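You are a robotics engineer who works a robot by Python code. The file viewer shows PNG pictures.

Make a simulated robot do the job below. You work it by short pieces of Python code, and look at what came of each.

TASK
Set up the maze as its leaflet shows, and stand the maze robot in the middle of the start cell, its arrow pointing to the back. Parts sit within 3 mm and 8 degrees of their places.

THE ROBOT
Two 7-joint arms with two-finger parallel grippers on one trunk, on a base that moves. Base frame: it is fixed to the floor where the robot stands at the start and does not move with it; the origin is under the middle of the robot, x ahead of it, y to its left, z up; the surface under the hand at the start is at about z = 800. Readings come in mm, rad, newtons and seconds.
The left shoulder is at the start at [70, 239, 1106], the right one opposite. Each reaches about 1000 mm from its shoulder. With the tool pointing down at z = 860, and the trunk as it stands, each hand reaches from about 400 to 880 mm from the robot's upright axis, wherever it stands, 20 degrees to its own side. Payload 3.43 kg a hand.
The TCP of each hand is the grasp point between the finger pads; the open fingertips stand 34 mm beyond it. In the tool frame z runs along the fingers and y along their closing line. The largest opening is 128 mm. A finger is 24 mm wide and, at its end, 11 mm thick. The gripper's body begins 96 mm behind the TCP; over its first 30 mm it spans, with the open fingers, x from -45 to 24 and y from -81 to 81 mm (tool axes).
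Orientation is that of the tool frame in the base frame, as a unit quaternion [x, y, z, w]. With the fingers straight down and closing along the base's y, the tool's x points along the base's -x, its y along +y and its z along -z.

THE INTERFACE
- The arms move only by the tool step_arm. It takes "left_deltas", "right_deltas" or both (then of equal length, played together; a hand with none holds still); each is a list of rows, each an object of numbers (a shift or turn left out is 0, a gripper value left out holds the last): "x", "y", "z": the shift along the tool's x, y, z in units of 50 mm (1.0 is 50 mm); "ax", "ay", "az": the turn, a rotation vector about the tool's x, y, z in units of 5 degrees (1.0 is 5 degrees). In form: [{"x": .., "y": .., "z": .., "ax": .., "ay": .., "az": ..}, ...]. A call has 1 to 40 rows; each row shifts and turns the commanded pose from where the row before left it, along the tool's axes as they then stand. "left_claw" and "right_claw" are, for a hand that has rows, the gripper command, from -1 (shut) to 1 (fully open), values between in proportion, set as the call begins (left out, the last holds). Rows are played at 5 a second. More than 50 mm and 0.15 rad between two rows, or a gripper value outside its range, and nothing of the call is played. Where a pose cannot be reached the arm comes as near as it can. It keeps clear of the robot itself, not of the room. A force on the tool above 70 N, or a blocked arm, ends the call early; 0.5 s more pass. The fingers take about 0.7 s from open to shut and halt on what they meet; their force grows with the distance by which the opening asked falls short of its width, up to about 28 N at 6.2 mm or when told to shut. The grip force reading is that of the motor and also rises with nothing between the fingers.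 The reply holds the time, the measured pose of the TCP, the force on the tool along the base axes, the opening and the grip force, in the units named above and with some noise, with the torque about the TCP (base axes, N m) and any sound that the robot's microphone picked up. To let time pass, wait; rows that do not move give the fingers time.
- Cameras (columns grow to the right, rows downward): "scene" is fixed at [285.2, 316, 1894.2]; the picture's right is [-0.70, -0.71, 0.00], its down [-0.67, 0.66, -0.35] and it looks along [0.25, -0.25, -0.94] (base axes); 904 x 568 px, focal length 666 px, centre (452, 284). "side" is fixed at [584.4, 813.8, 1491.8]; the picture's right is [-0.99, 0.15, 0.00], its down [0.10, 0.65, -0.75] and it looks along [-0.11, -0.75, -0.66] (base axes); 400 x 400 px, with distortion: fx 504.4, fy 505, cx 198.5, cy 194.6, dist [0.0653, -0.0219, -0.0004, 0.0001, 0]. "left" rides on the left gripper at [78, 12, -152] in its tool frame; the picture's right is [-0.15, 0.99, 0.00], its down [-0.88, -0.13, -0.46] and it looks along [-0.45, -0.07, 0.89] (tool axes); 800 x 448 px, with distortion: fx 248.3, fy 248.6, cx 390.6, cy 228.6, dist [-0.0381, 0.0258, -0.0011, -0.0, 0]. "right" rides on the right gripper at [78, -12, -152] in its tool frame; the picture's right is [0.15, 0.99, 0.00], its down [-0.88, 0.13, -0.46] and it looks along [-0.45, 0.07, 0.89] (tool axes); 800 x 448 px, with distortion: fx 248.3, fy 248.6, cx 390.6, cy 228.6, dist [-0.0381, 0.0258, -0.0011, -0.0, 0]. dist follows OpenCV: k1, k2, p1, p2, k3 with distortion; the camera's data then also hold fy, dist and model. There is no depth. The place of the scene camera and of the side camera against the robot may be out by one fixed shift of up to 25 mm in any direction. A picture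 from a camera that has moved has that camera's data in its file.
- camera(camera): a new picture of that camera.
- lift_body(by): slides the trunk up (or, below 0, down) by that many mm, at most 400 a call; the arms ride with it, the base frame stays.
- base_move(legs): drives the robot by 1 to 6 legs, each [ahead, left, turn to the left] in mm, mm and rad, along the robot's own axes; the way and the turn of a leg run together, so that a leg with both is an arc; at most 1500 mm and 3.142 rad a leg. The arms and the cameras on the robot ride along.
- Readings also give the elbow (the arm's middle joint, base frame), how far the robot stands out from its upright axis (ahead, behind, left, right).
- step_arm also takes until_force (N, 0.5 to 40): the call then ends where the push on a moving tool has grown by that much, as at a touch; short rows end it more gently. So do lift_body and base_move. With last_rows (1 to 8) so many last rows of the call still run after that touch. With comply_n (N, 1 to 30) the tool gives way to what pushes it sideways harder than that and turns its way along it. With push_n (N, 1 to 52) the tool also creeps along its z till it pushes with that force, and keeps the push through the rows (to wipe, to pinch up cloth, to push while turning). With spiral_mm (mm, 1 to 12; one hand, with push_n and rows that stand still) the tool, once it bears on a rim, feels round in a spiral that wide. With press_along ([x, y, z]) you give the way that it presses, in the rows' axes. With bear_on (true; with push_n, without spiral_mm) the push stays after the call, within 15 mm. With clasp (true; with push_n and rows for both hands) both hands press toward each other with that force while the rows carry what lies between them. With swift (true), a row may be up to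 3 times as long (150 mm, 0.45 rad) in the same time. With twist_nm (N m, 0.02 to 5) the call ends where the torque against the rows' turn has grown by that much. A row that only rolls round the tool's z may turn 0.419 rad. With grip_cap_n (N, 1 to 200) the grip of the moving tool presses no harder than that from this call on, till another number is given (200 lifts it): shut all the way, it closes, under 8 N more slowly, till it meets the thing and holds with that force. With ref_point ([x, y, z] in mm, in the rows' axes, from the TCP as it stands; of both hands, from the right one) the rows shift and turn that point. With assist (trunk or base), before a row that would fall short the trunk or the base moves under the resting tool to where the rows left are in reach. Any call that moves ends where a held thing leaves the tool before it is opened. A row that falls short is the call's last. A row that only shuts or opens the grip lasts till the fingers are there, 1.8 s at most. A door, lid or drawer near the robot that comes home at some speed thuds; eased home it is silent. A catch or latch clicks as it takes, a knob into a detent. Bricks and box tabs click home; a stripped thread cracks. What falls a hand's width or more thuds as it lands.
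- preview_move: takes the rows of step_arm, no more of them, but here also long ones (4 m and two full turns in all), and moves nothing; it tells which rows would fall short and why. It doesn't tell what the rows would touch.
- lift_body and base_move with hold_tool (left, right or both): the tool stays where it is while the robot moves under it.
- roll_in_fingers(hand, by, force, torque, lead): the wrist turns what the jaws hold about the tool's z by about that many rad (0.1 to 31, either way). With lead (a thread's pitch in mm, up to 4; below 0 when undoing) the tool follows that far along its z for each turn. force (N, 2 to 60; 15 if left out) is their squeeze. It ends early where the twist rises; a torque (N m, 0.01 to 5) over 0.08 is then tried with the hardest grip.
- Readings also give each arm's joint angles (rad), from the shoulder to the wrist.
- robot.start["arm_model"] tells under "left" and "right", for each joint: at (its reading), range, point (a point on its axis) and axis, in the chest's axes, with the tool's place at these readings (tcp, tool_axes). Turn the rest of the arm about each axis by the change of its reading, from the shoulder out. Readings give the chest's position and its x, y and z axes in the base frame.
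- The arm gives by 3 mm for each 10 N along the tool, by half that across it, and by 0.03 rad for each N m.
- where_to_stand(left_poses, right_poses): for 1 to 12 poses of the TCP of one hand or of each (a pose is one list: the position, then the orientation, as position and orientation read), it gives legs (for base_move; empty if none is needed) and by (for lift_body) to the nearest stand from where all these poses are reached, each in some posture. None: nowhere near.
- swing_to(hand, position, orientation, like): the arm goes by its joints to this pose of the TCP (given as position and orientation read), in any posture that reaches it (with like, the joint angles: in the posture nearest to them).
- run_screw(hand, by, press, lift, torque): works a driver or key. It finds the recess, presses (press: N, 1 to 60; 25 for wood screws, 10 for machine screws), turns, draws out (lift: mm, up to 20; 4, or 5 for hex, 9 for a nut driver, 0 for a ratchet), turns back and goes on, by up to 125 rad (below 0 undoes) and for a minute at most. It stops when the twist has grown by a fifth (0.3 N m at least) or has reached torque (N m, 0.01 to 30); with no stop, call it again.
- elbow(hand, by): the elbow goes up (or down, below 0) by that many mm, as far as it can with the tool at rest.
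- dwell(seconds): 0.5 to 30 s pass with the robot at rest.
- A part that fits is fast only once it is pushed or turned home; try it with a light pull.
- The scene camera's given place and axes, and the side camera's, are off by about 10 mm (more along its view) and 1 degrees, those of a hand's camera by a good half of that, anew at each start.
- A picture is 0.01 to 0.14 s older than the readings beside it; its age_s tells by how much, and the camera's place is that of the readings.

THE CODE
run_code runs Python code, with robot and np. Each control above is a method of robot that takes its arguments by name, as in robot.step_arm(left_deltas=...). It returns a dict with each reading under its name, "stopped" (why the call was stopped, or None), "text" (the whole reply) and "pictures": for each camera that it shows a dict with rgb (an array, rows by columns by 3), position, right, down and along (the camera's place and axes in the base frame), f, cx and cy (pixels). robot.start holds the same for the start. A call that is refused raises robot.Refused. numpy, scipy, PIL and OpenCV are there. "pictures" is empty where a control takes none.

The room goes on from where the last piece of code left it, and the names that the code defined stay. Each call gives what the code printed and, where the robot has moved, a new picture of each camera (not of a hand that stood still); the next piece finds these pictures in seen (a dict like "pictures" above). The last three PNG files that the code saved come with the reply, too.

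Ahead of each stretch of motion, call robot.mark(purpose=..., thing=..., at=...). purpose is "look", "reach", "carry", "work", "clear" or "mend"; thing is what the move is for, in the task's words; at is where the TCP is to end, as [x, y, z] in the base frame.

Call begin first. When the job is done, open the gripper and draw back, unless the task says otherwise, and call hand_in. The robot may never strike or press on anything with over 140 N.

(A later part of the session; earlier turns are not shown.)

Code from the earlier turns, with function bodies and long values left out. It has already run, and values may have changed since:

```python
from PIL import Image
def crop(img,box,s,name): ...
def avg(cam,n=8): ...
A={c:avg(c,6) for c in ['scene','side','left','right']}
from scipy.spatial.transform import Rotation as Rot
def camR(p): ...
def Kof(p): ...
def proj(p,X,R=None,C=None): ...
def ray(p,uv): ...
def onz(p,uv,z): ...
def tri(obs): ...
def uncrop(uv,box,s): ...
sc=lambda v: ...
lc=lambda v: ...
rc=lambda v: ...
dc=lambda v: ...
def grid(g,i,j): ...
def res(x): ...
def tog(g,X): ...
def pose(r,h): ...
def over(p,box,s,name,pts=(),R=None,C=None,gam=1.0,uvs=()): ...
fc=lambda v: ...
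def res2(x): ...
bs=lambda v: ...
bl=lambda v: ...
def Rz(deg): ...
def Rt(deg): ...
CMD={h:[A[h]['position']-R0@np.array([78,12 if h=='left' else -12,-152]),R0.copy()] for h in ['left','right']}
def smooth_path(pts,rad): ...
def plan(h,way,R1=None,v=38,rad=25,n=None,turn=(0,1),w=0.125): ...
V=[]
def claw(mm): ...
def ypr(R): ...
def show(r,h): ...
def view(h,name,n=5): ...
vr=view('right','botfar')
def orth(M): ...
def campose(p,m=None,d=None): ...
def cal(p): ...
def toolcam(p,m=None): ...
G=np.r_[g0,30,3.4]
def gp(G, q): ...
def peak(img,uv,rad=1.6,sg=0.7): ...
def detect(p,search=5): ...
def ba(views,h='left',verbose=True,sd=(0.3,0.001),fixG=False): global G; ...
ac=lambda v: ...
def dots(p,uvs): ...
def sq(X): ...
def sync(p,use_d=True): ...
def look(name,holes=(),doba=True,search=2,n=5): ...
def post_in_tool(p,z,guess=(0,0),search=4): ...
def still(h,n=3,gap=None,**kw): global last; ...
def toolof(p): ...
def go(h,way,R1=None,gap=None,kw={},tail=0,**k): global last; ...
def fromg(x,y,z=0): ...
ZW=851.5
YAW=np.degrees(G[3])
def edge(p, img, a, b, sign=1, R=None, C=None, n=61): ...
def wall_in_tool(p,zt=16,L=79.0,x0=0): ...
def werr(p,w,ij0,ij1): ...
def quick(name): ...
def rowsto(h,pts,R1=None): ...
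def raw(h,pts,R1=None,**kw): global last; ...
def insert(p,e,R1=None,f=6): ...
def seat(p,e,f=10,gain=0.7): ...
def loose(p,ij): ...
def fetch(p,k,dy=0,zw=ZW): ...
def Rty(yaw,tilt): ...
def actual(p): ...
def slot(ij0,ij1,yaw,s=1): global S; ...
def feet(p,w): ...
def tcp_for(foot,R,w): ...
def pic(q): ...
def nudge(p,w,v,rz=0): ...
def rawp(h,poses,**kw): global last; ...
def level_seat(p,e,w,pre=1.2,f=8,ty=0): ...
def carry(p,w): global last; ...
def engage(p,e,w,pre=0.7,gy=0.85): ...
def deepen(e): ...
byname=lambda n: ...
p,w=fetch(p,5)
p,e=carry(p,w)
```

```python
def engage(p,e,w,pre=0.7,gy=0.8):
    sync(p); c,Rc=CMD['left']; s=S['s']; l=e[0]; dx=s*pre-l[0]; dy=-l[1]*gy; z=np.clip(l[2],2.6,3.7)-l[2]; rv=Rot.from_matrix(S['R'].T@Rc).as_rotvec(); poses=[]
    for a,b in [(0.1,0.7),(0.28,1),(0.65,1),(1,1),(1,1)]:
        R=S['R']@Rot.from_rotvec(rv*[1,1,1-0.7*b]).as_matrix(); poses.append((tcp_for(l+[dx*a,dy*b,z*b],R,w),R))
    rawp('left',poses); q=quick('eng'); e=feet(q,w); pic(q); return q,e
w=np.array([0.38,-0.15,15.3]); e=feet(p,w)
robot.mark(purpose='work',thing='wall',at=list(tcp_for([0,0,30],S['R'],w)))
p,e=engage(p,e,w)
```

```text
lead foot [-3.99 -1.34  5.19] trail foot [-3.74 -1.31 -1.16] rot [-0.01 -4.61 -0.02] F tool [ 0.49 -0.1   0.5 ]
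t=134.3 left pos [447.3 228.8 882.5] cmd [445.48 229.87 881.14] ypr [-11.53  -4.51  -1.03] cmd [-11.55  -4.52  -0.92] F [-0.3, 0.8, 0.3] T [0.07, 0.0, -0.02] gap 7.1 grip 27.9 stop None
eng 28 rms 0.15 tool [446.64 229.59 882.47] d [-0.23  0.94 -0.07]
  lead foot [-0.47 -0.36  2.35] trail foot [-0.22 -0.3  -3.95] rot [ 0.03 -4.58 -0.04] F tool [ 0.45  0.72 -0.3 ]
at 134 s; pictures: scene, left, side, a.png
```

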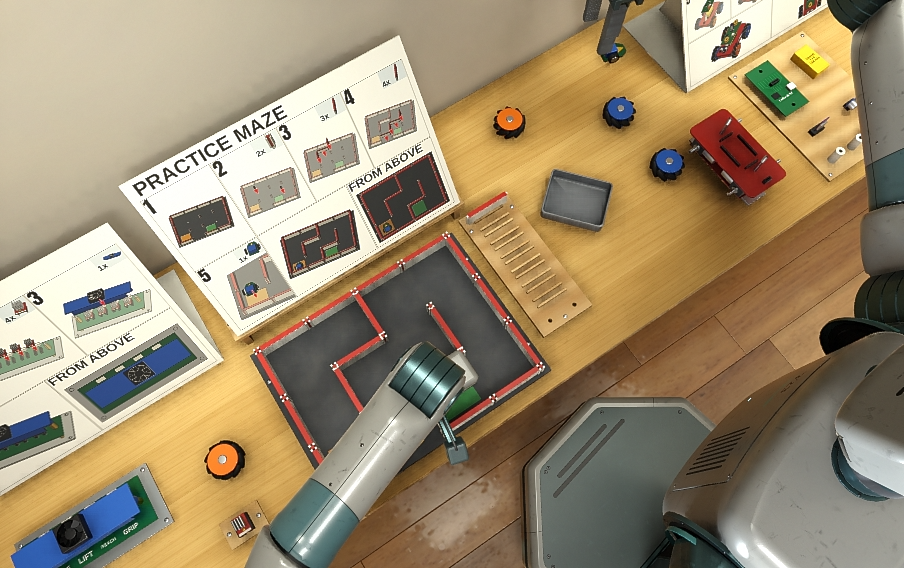

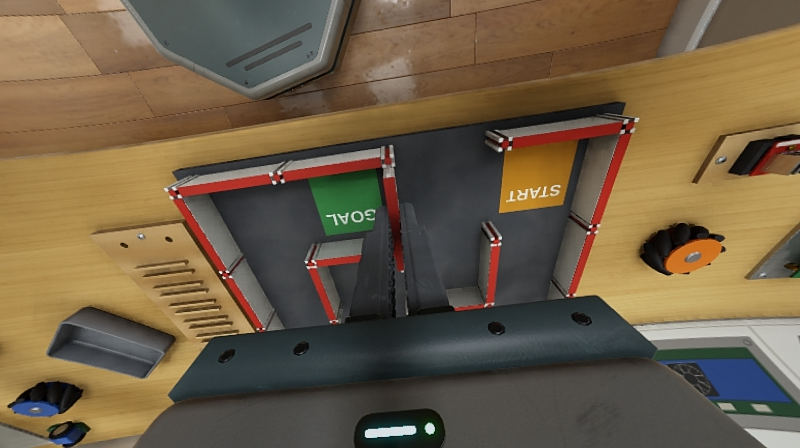

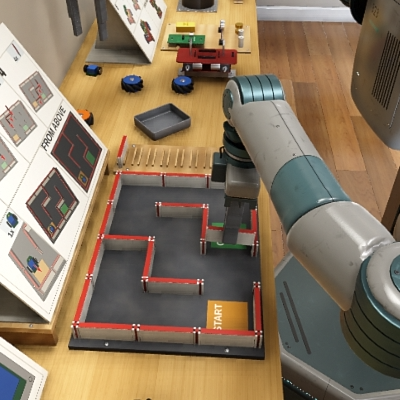

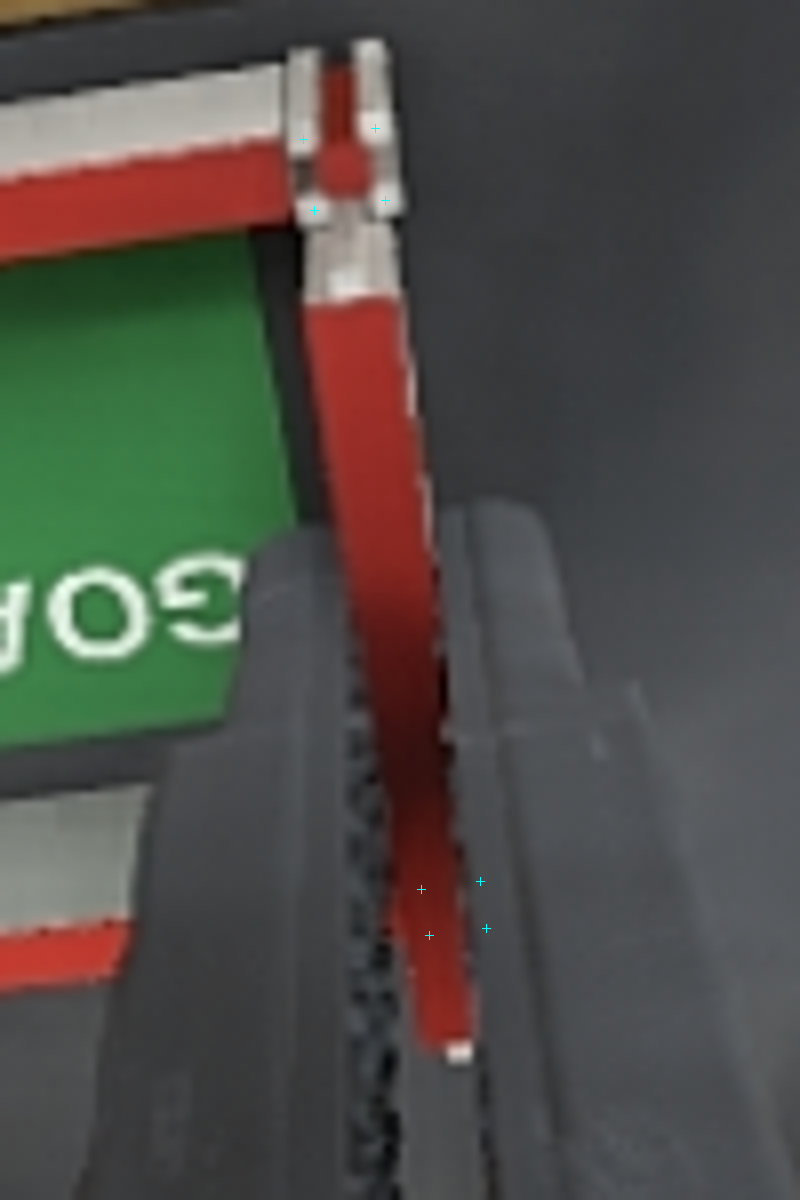

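```python
p,e=level_seat(p,deepen(e),w,pre=2.3)
```

```text
t=137.1 left pos [449.5 228.5 853.3] cmd [449.93 229.24 848.28] ypr [-11.48   0.01  -0.11] cmd [-11.52   0.    -0.  ] F [-0.5, 3.4, 7.9] T [0.07, 0.15, 0.0] gap 7.1 grip 28.4 stop None
seat 28 rms 0.29 tool [450.07 228.54 852.11] d [ 0.42  0.15 -0.77]
wall in tool: ends at zt 39.94 -39.17; for L: x 0.51 z 15.06; y near -4.18 3.92 far -4.17
  lead foot [-0.35 -0.6  29.68] trail foot [-0.35 -0.59 29.67] rot [-0.09 -0.   -0.01] F tool [ 1.17  3.23 -7.9 ]
at 137 s; pictures: scene, left, side, a.png
```

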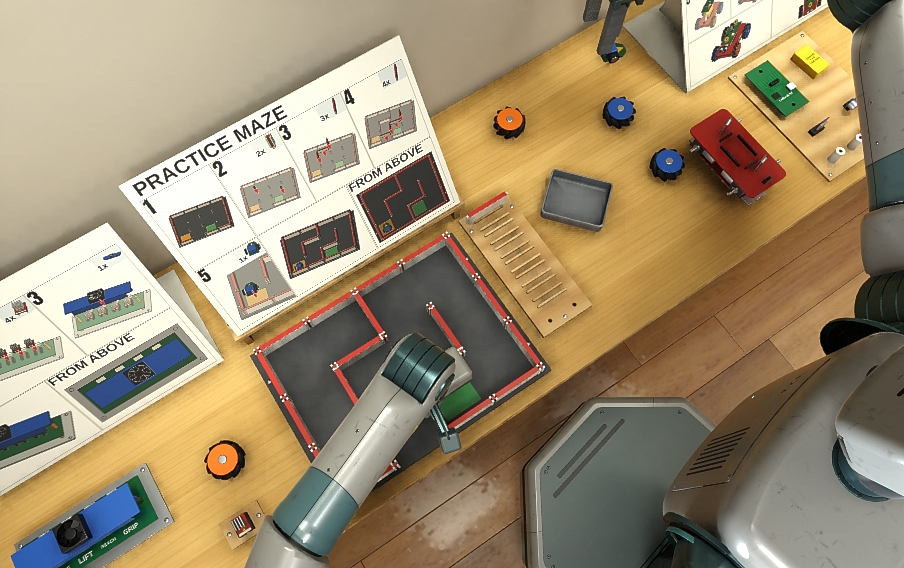

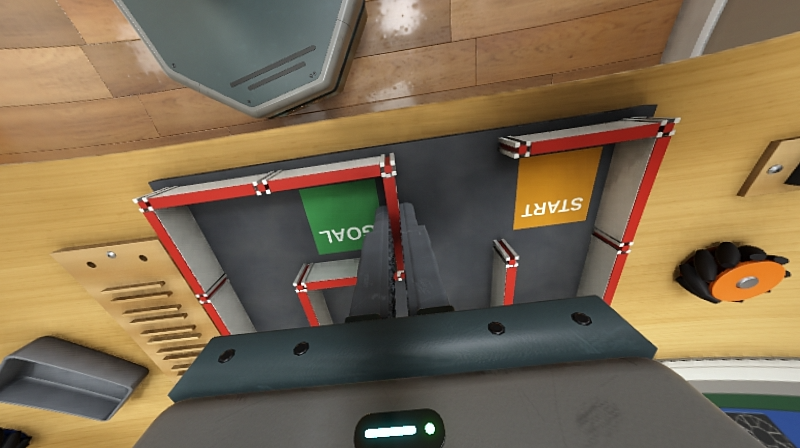

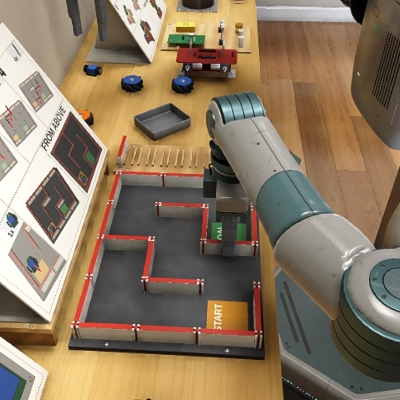

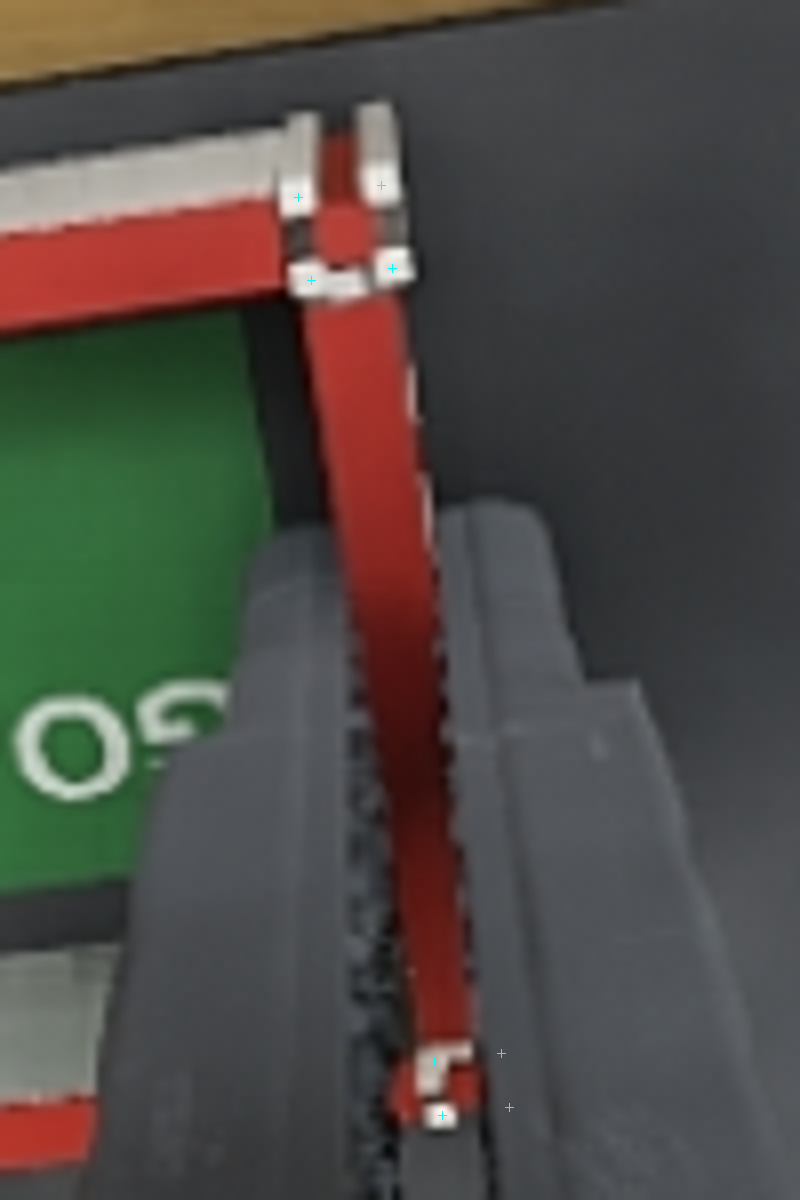

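```python
def fetch(p,k,dy=0,zw=ZW):
    sync(p); c=CMD['left'][0]; CMD['left'][0]=c-[0,0,last['left_contact_force'][2]*0.4]
    robot.mark(purpose='clear',thing='wall',at=[c[0],c[1],905])
    still('left',1,gap=20)
    W=fromg(92.8+30.85*k,-449+dy)
    robot.mark(purpose='reach',thing='wall',at=[W[0],W[1],zw])
    r=go('left',[[c[0],c[1],912],[W[0],W[1],912],[W[0],W[1],ZW+28]],Rt(YAW+90),v=36,rad=22,tail=0,turn=(0.14,0.88)); assert r['stopped'] is None
    q=quick('overW%d'%k); sync(q); c=CMD['left'][0]; print('off',tog(G,c)-tog(G,W))
    assert np.linalg.norm((c-W)[:2])<6
    T=c+(W-c)*0.85
    r=go('left',[[T[0],T[1],zw]],Rt(YAW+90),v=14); assert np.linalg.norm(r['left_contact_force'])<4
    r=still('left',3,gap=0); assert 5<r['left_finger_gap']<9
    q=view('left','gripW%d'%k); zt=toolof(q)[0][2]-G[2]; w=wall_in_tool(q,zt,x0=dy)
    over(toolcam(q),(340,150,460,290),8,'b.png',[(w[0]+a,b,w[2]) for a in(-39.5,39.5) for b in(-4,4)],gam=0.8)
    return q,w
p,w=fetch(p,6,dy=-5,zw=852.5); w[1]=-0.18
slot((1,0),(2,0),YAW+90,s=1); p,e=carry(p,w)
```

```text
t=138.1 left pos [450.  226.7 850.4] cmd [450.07 228.54 848.95] ypr [-11.48   0.01  -0.11] cmd [-11.51  -0.02   0.09] F [0.2, 0.1, 0.7] T [0.0, -0.01, 0.01] gap 19.9 grip 0.0 stop None
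t=143.2 left pos [621.7 -86.8 879.9] cmd [622.95 -86.11 879.5 ] ypr [78.55 -0.2  -0.43] cmd [78.48  0.   -0.  ] F [0.3, 0.5, -0.5] T [0.03, -0.02, 0.01] gap 19.9 grip 0.0 stop None
overW6 20 rms 0.12 tool [621.36 -87.48 879.38] d [-0.03 -0.75 -0.31]
off [-1.29 -1.66 42.19]
t=144.1 left pos [625.3 -83.6 853.7] cmd [622.71 -86.31 852.5 ] ypr [78.55  0.04  0.41] cmd [78.48  0.   -0.  ] F [0.5, 1.0, -0.4] T [0.02, -0.02, 0.05] gap 19.9 grip 0.1 stop None
t=145.0 left pos [625.4 -83.7 853.6] cmd [622.71 -86.31 852.5 ] ypr [78.39  0.18  0.59] cmd [78.48  0.   -0.  ] F [-0.9, 0.2, 0.2] T [0.03, 0.04, -0.01] gap 6.8 grip 27.7 stop None
wall in tool: ends at zt 37.51 -41.00; for L: x -2.29 z 17.34; y near -4.08 3.82 far -4.45
t=149.9 left pos [411.7 281.3 883.5] cmd [414.03 281.24 884.09] ypr [78.51 -1.03  4.54] cmd [78.53 -1.    4.9 ] F [-0.7, 0.9, -0.3] T [-0.01, 0.02, 0.03] gap 6.8 grip 28.0 stop None
over 40 rms 0.35 tool [412.2  280.47 882.31] d [ 0.39 -1.01 -0.79]
wall in tool: ends at zt 37.28 -41.76; for L: x -2.20 z 17.26; y near -4.22 3.88 far -4.23
  lead foot [-4.23  1.44  4.48] trail foot [-3.95  1.64 -2.17] rot [ 0.13 -4.83 -0.13] F tool [-0.74  0.87  0.3 ]
at 150 s; pictures: scene, left, side, b.png, a.png
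```

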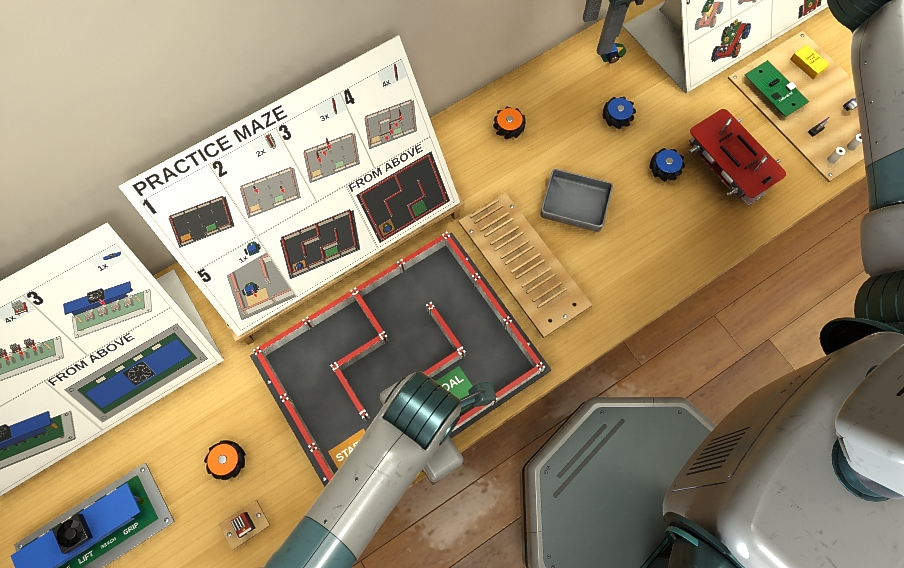

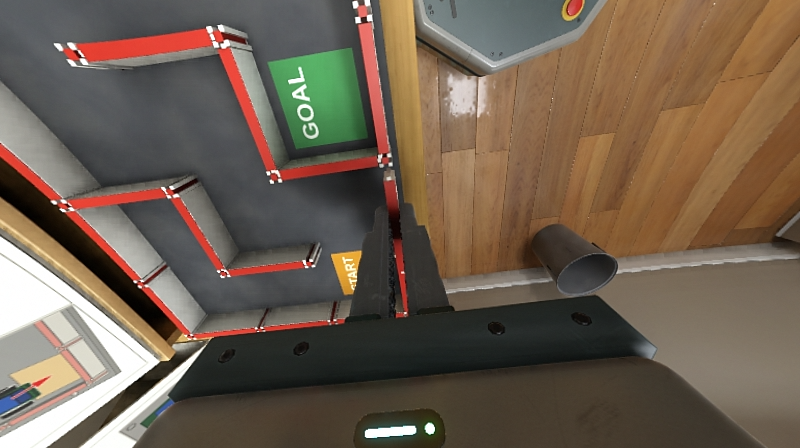

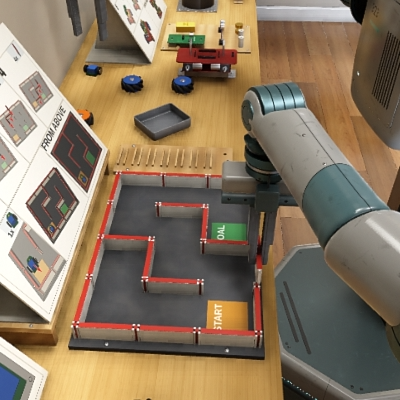

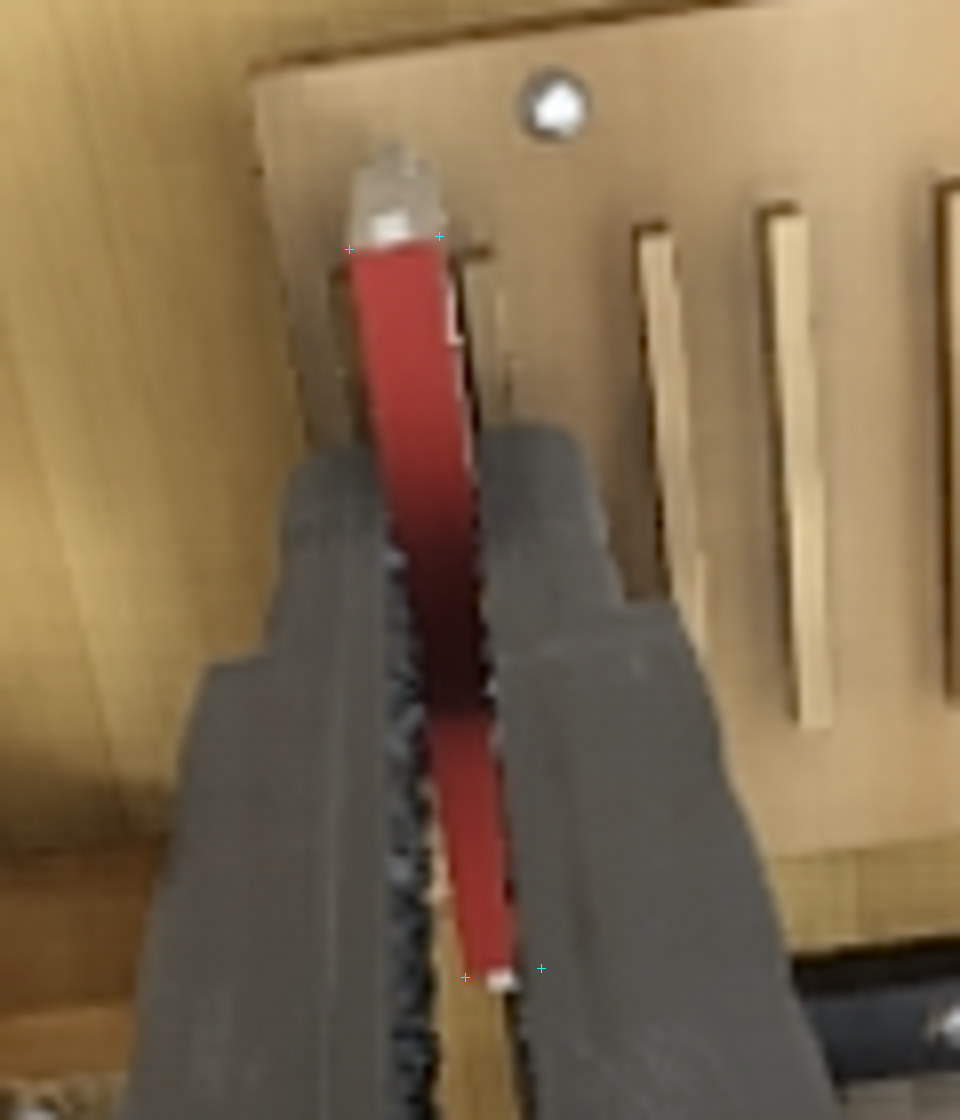

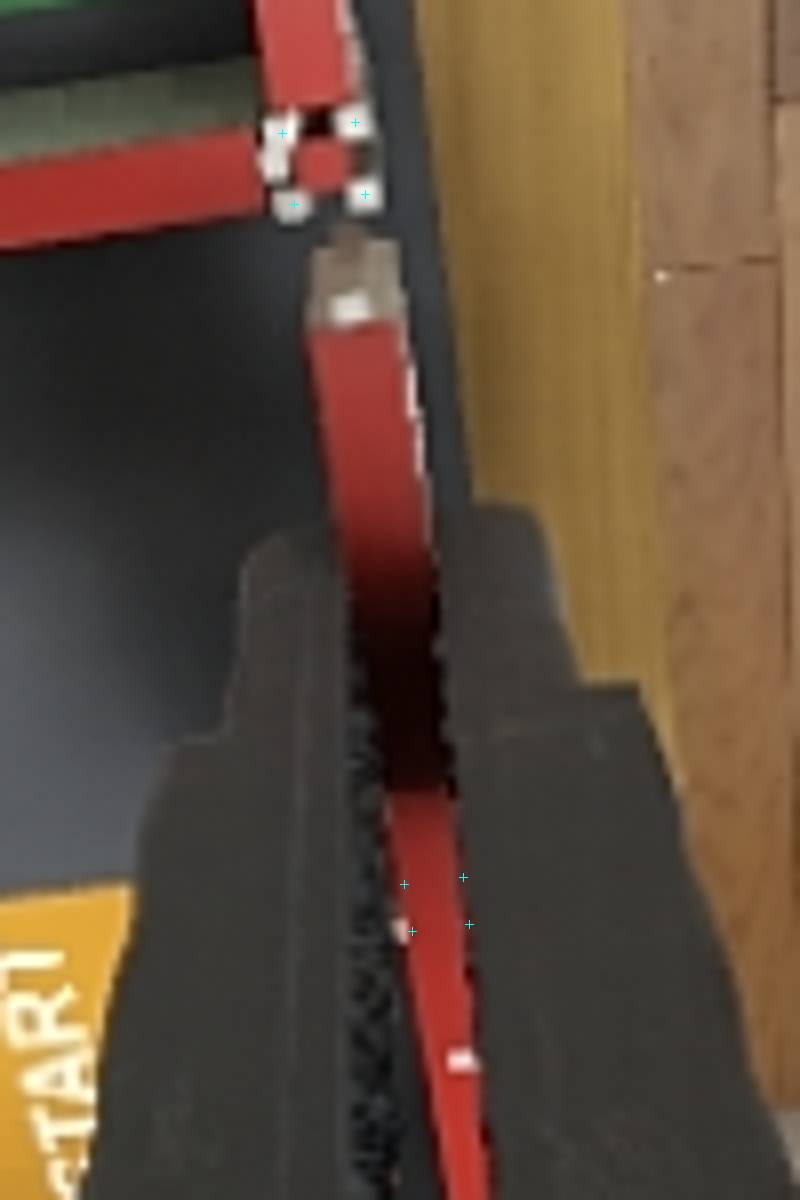

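```python
robot.mark(purpose='work',thing='wall',at=list(tcp_for([0,0,30],S['R'],w)))
p,e=engage(p,e,w)
```

```text
t=151.0 left pos [413.5 278.5 882.8] cmd [412.4  275.39 883.09] ypr [79.01 -1.32  5.25] cmd [78.57 -1.09  4.71] F [2.7, 6.4, 0.8] T [0.27, -0.12, 0.1] gap 6.8 grip 28.5 stop None
eng 40 rms 0.32 tool [413.82 278.2  882.37] d [ 0.3  -0.59 -0.63]
  lead foot [-2.77 -0.93  4.69] trail foot [-2.42 -0.29 -2.63] rot [ 0.3  -5.32 -0.45] F tool [-6.81 -1.37 -0.8 ]
at 151 s; pictures: scene, side, a.png
```

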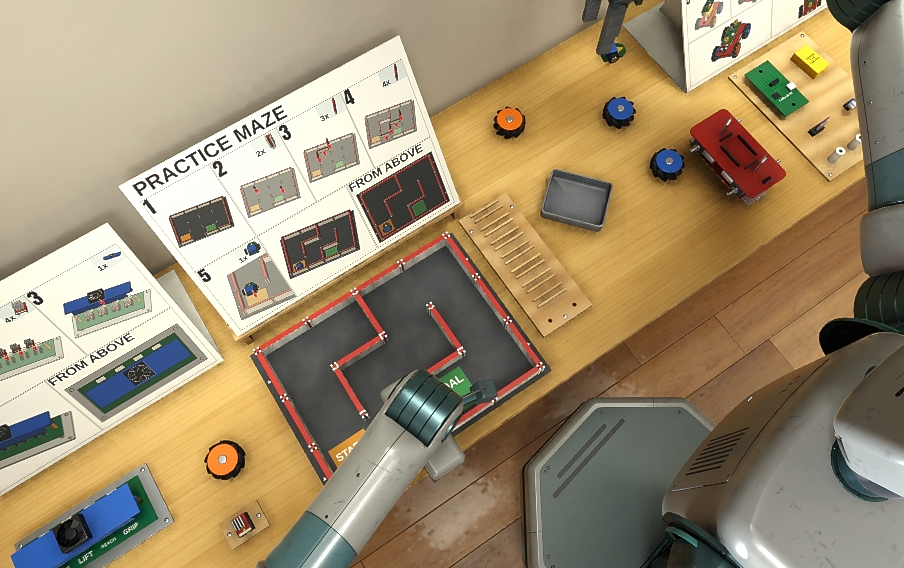

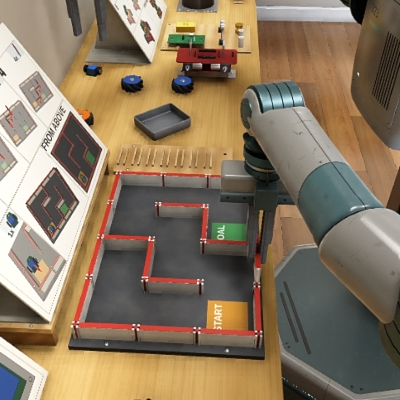

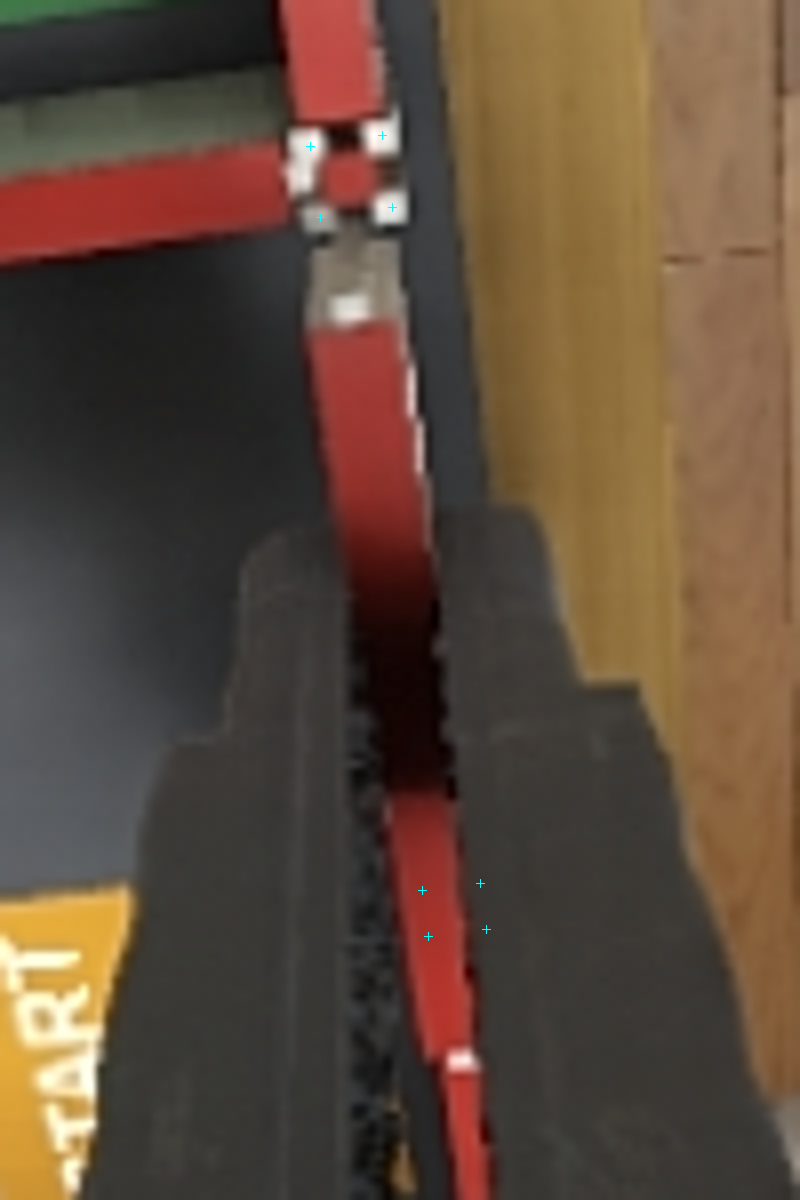

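```python
p,e=nudge(p,w,(-0.8,1.5,-0.5),0.25)
```

```text
t=151.7 left pos [413.1 275.9 883.4] cmd [412.51 279.29 882.87] ypr [78.84 -1.12  4.78] cmd [78.75 -1.36  5.16] F [0.7, 2.7, -0.1] T [0.12, -0.06, -0.03] gap 6.8 grip 27.5 stop None
nudge 36 rms 0.54 tool [412.36 276.51 883.1 ] d [-0.14  0.14 -0.13]
  lead foot [-0.19  0.49  3.56] trail foot [ 0.07  0.69 -2.79] rot [ 0.13 -4.61 -0.14] F tool [-2.79 -0.15  0.1 ]
at 152 s; pictures: scene, side, a.png
```

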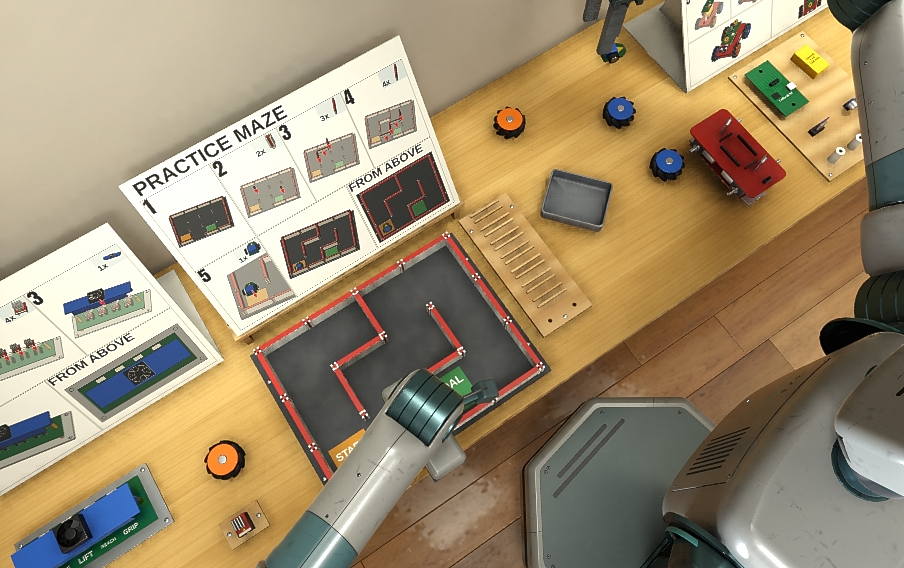

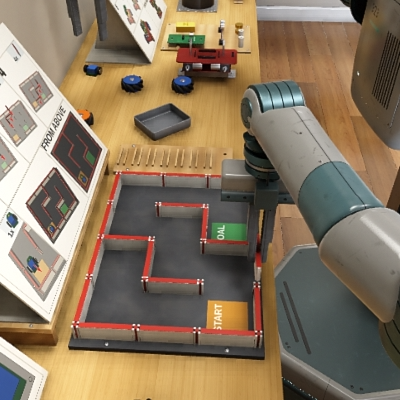

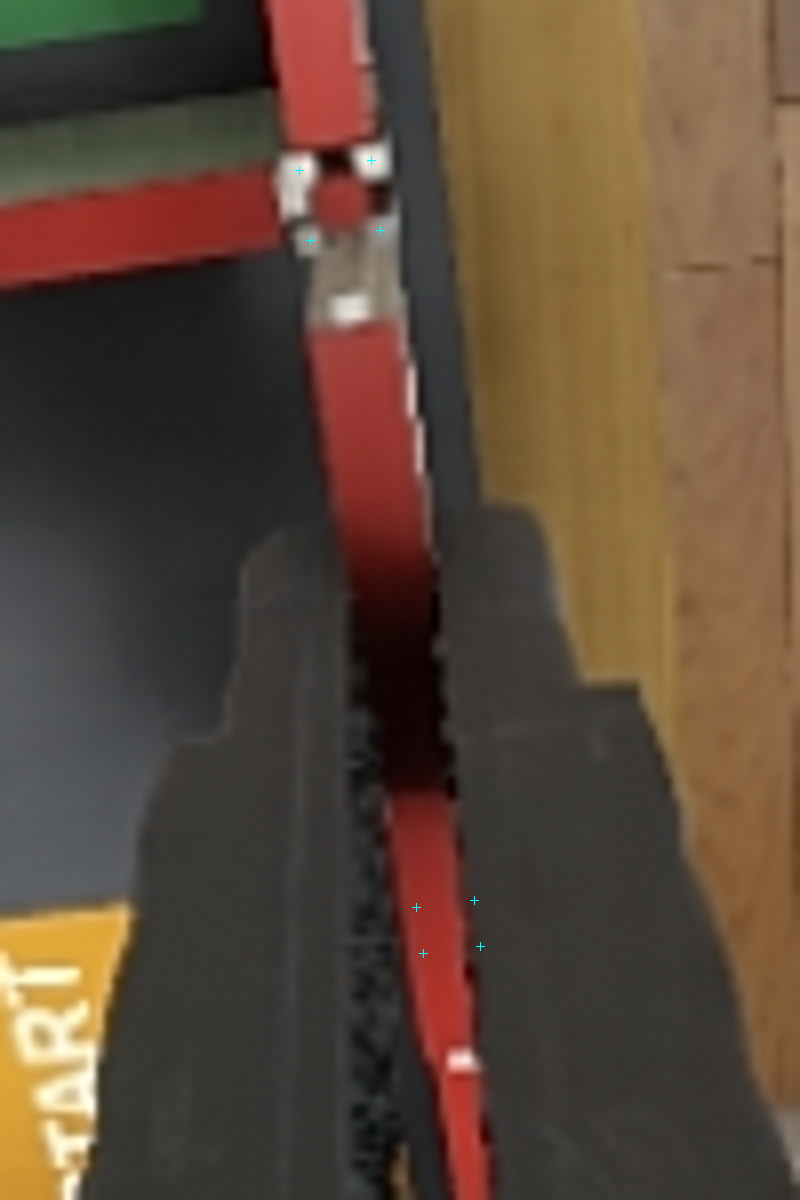

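```python
p,e=level_seat(p,deepen(e),w,pre=1.0)
```

```text
t=154.6 left pos [412.4 280.6 853.6] cmd [413.86 281.05 850.32] ypr [78.39 -0.44  0.36] cmd [78.48  0.   -0.  ] F [2.2, -1.7, 6.6] T [0.14, -0.09, 0.04] gap 6.8 grip 28.2 stop None
seat 32 rms 0.44 tool [413.6 279.9 852.5] d [ 0.75 -0.97 -1.  ]
wall in tool: ends at zt 37.29 -41.78; for L: x -2.17 z 17.19; y near -4.30 3.80 far -4.24
  lead foot [-0.31 -0.15 31.64] trail foot [-0.3  -0.29 30.95] rot [ 0.45 -0.5   0.11] F tool [ 1.23 -2.5  -6.6 ]
at 155 s; pictures: scene, left, side, a.png
```

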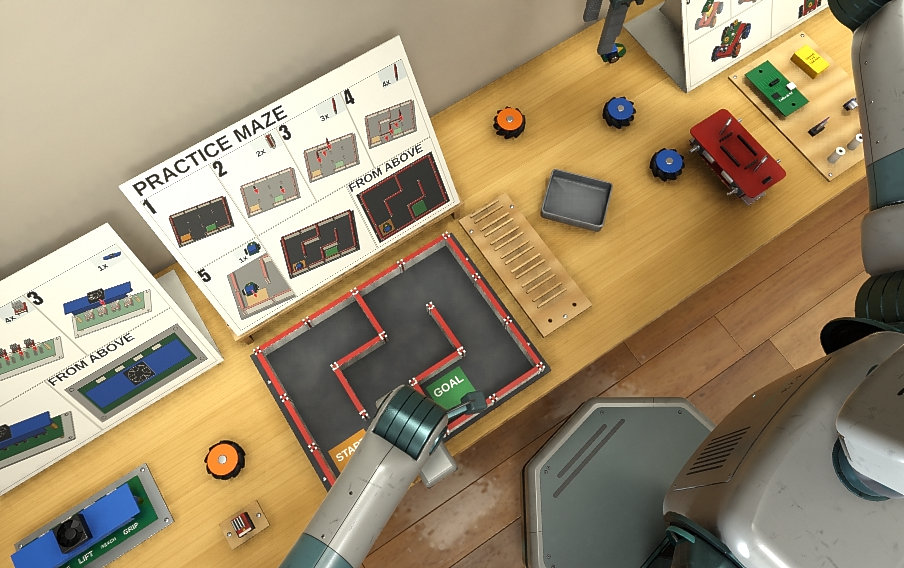

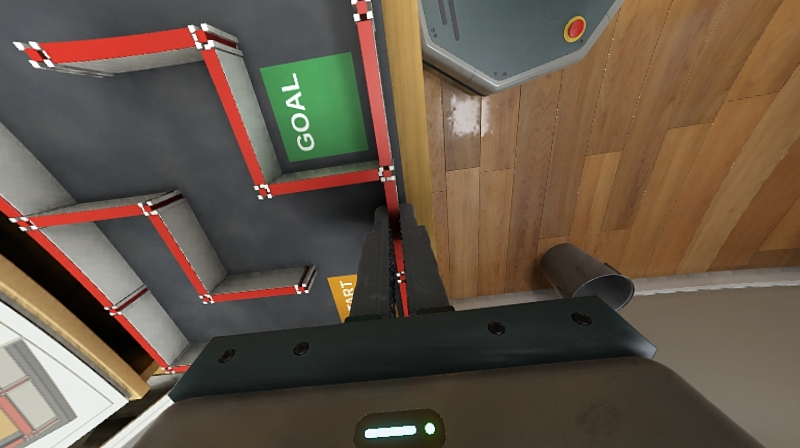

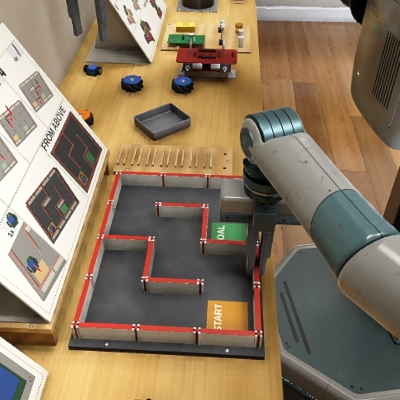

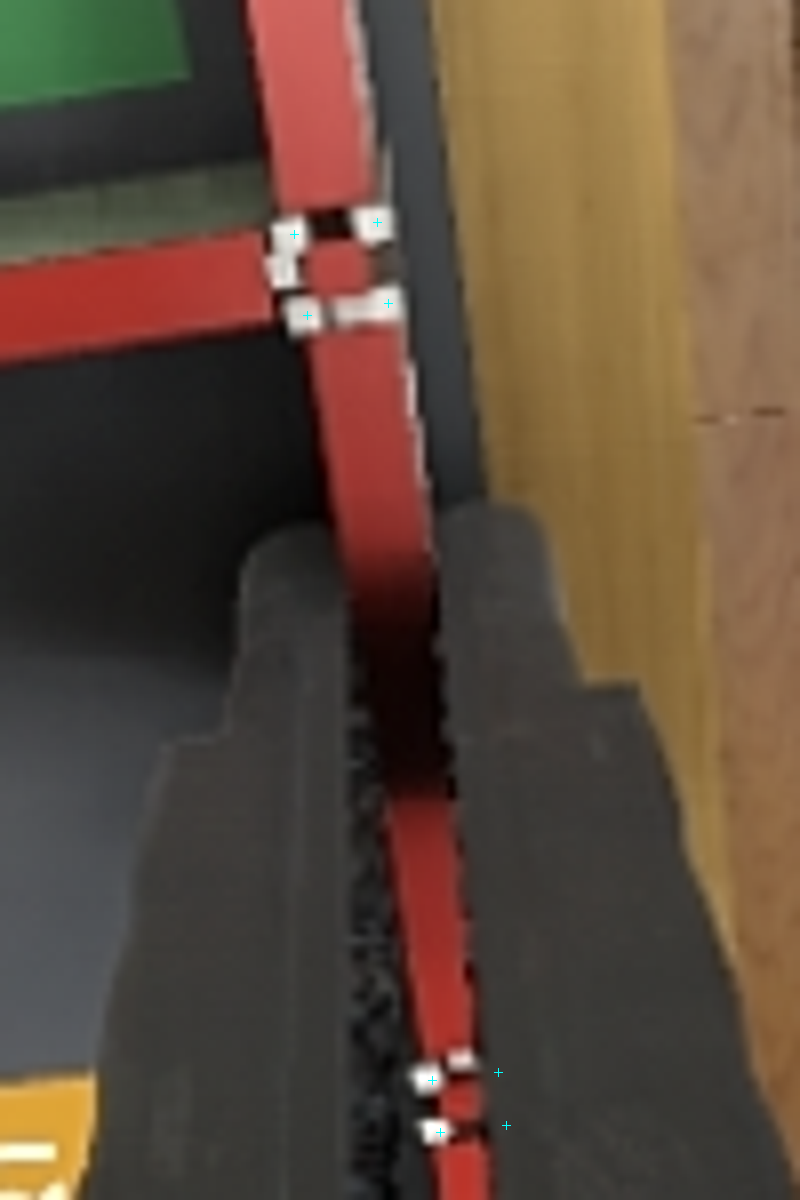

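```python
sync(p); c=CMD['left'][0]; CMD['left'][0]=c-[0,0,2.5]
robot.mark(purpose='clear',thing='wall',at=[420,630,960])
still('left',1,gap=22)
way=[[c[0],c[1],930],[420,630,960]]
rows,_=plan('left',way,Rt(YAW),turn=(0.18,1),rad=30); pv=robot.preview_move(left_deltas=rows)['text']; print(pv)
if 'every row' in pv: r=go('left',way,Rt(YAW),turn=(0.18,1),rad=30); print(r['left_elbow']); pl=quick('park')
cands=[v for v in V if v['name'] in('over','eng','nudge') and abs(toolof(v)[0][0]-486)<5 and abs(toolof(v)[0][1]-178)<8]
q=cands[0]; over(q,(0,170,120,260),11,'a.png',gam=0.8)
q2=[v for v in V if v['name']=='seat'][0]; over(q2,(95,295,185,365),13,'b.png',gam=0.8)
ims=[over(vr,(400,200,450,250),12,None,gam=0.7),over(byname('atB'),(25,385,100,460-12),8,None,gam=0.7),over(A['side'],(75,55,110,85),17,None,gam=0.7)]
out=np.zeros((600,1800,3),np.uint8)
for k,i in enumerate(ims): out[:min(600,i.shape[0]),600*k:600*k+i.shape[1]]=i[:600,:600]
Image.fromarray(out).save('c.png')
```

```text
t=155.6 left pos [412.2 281.  852.6] cmd [413.6 279.9 850. ] ypr [78.39 -0.36  0.29] cmd [78.38 -0.54  0.4 ] F [0.8, 0.0, -0.4] T [-0.02, 0.0, -0.03] gap 21.8 grip 0.0 stop None
left hand would fall short: row 17, 18 (row 17: joint 7 at its end (1 is at the shoulder); short by 12.0 mm and 0.052 rad; another posture of the arm reaches the last pose; with assist the robot looks for a place from which the rows are in reach)
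at 156 s; pictures: scene, left, side, a.png, b.png, c.png
```

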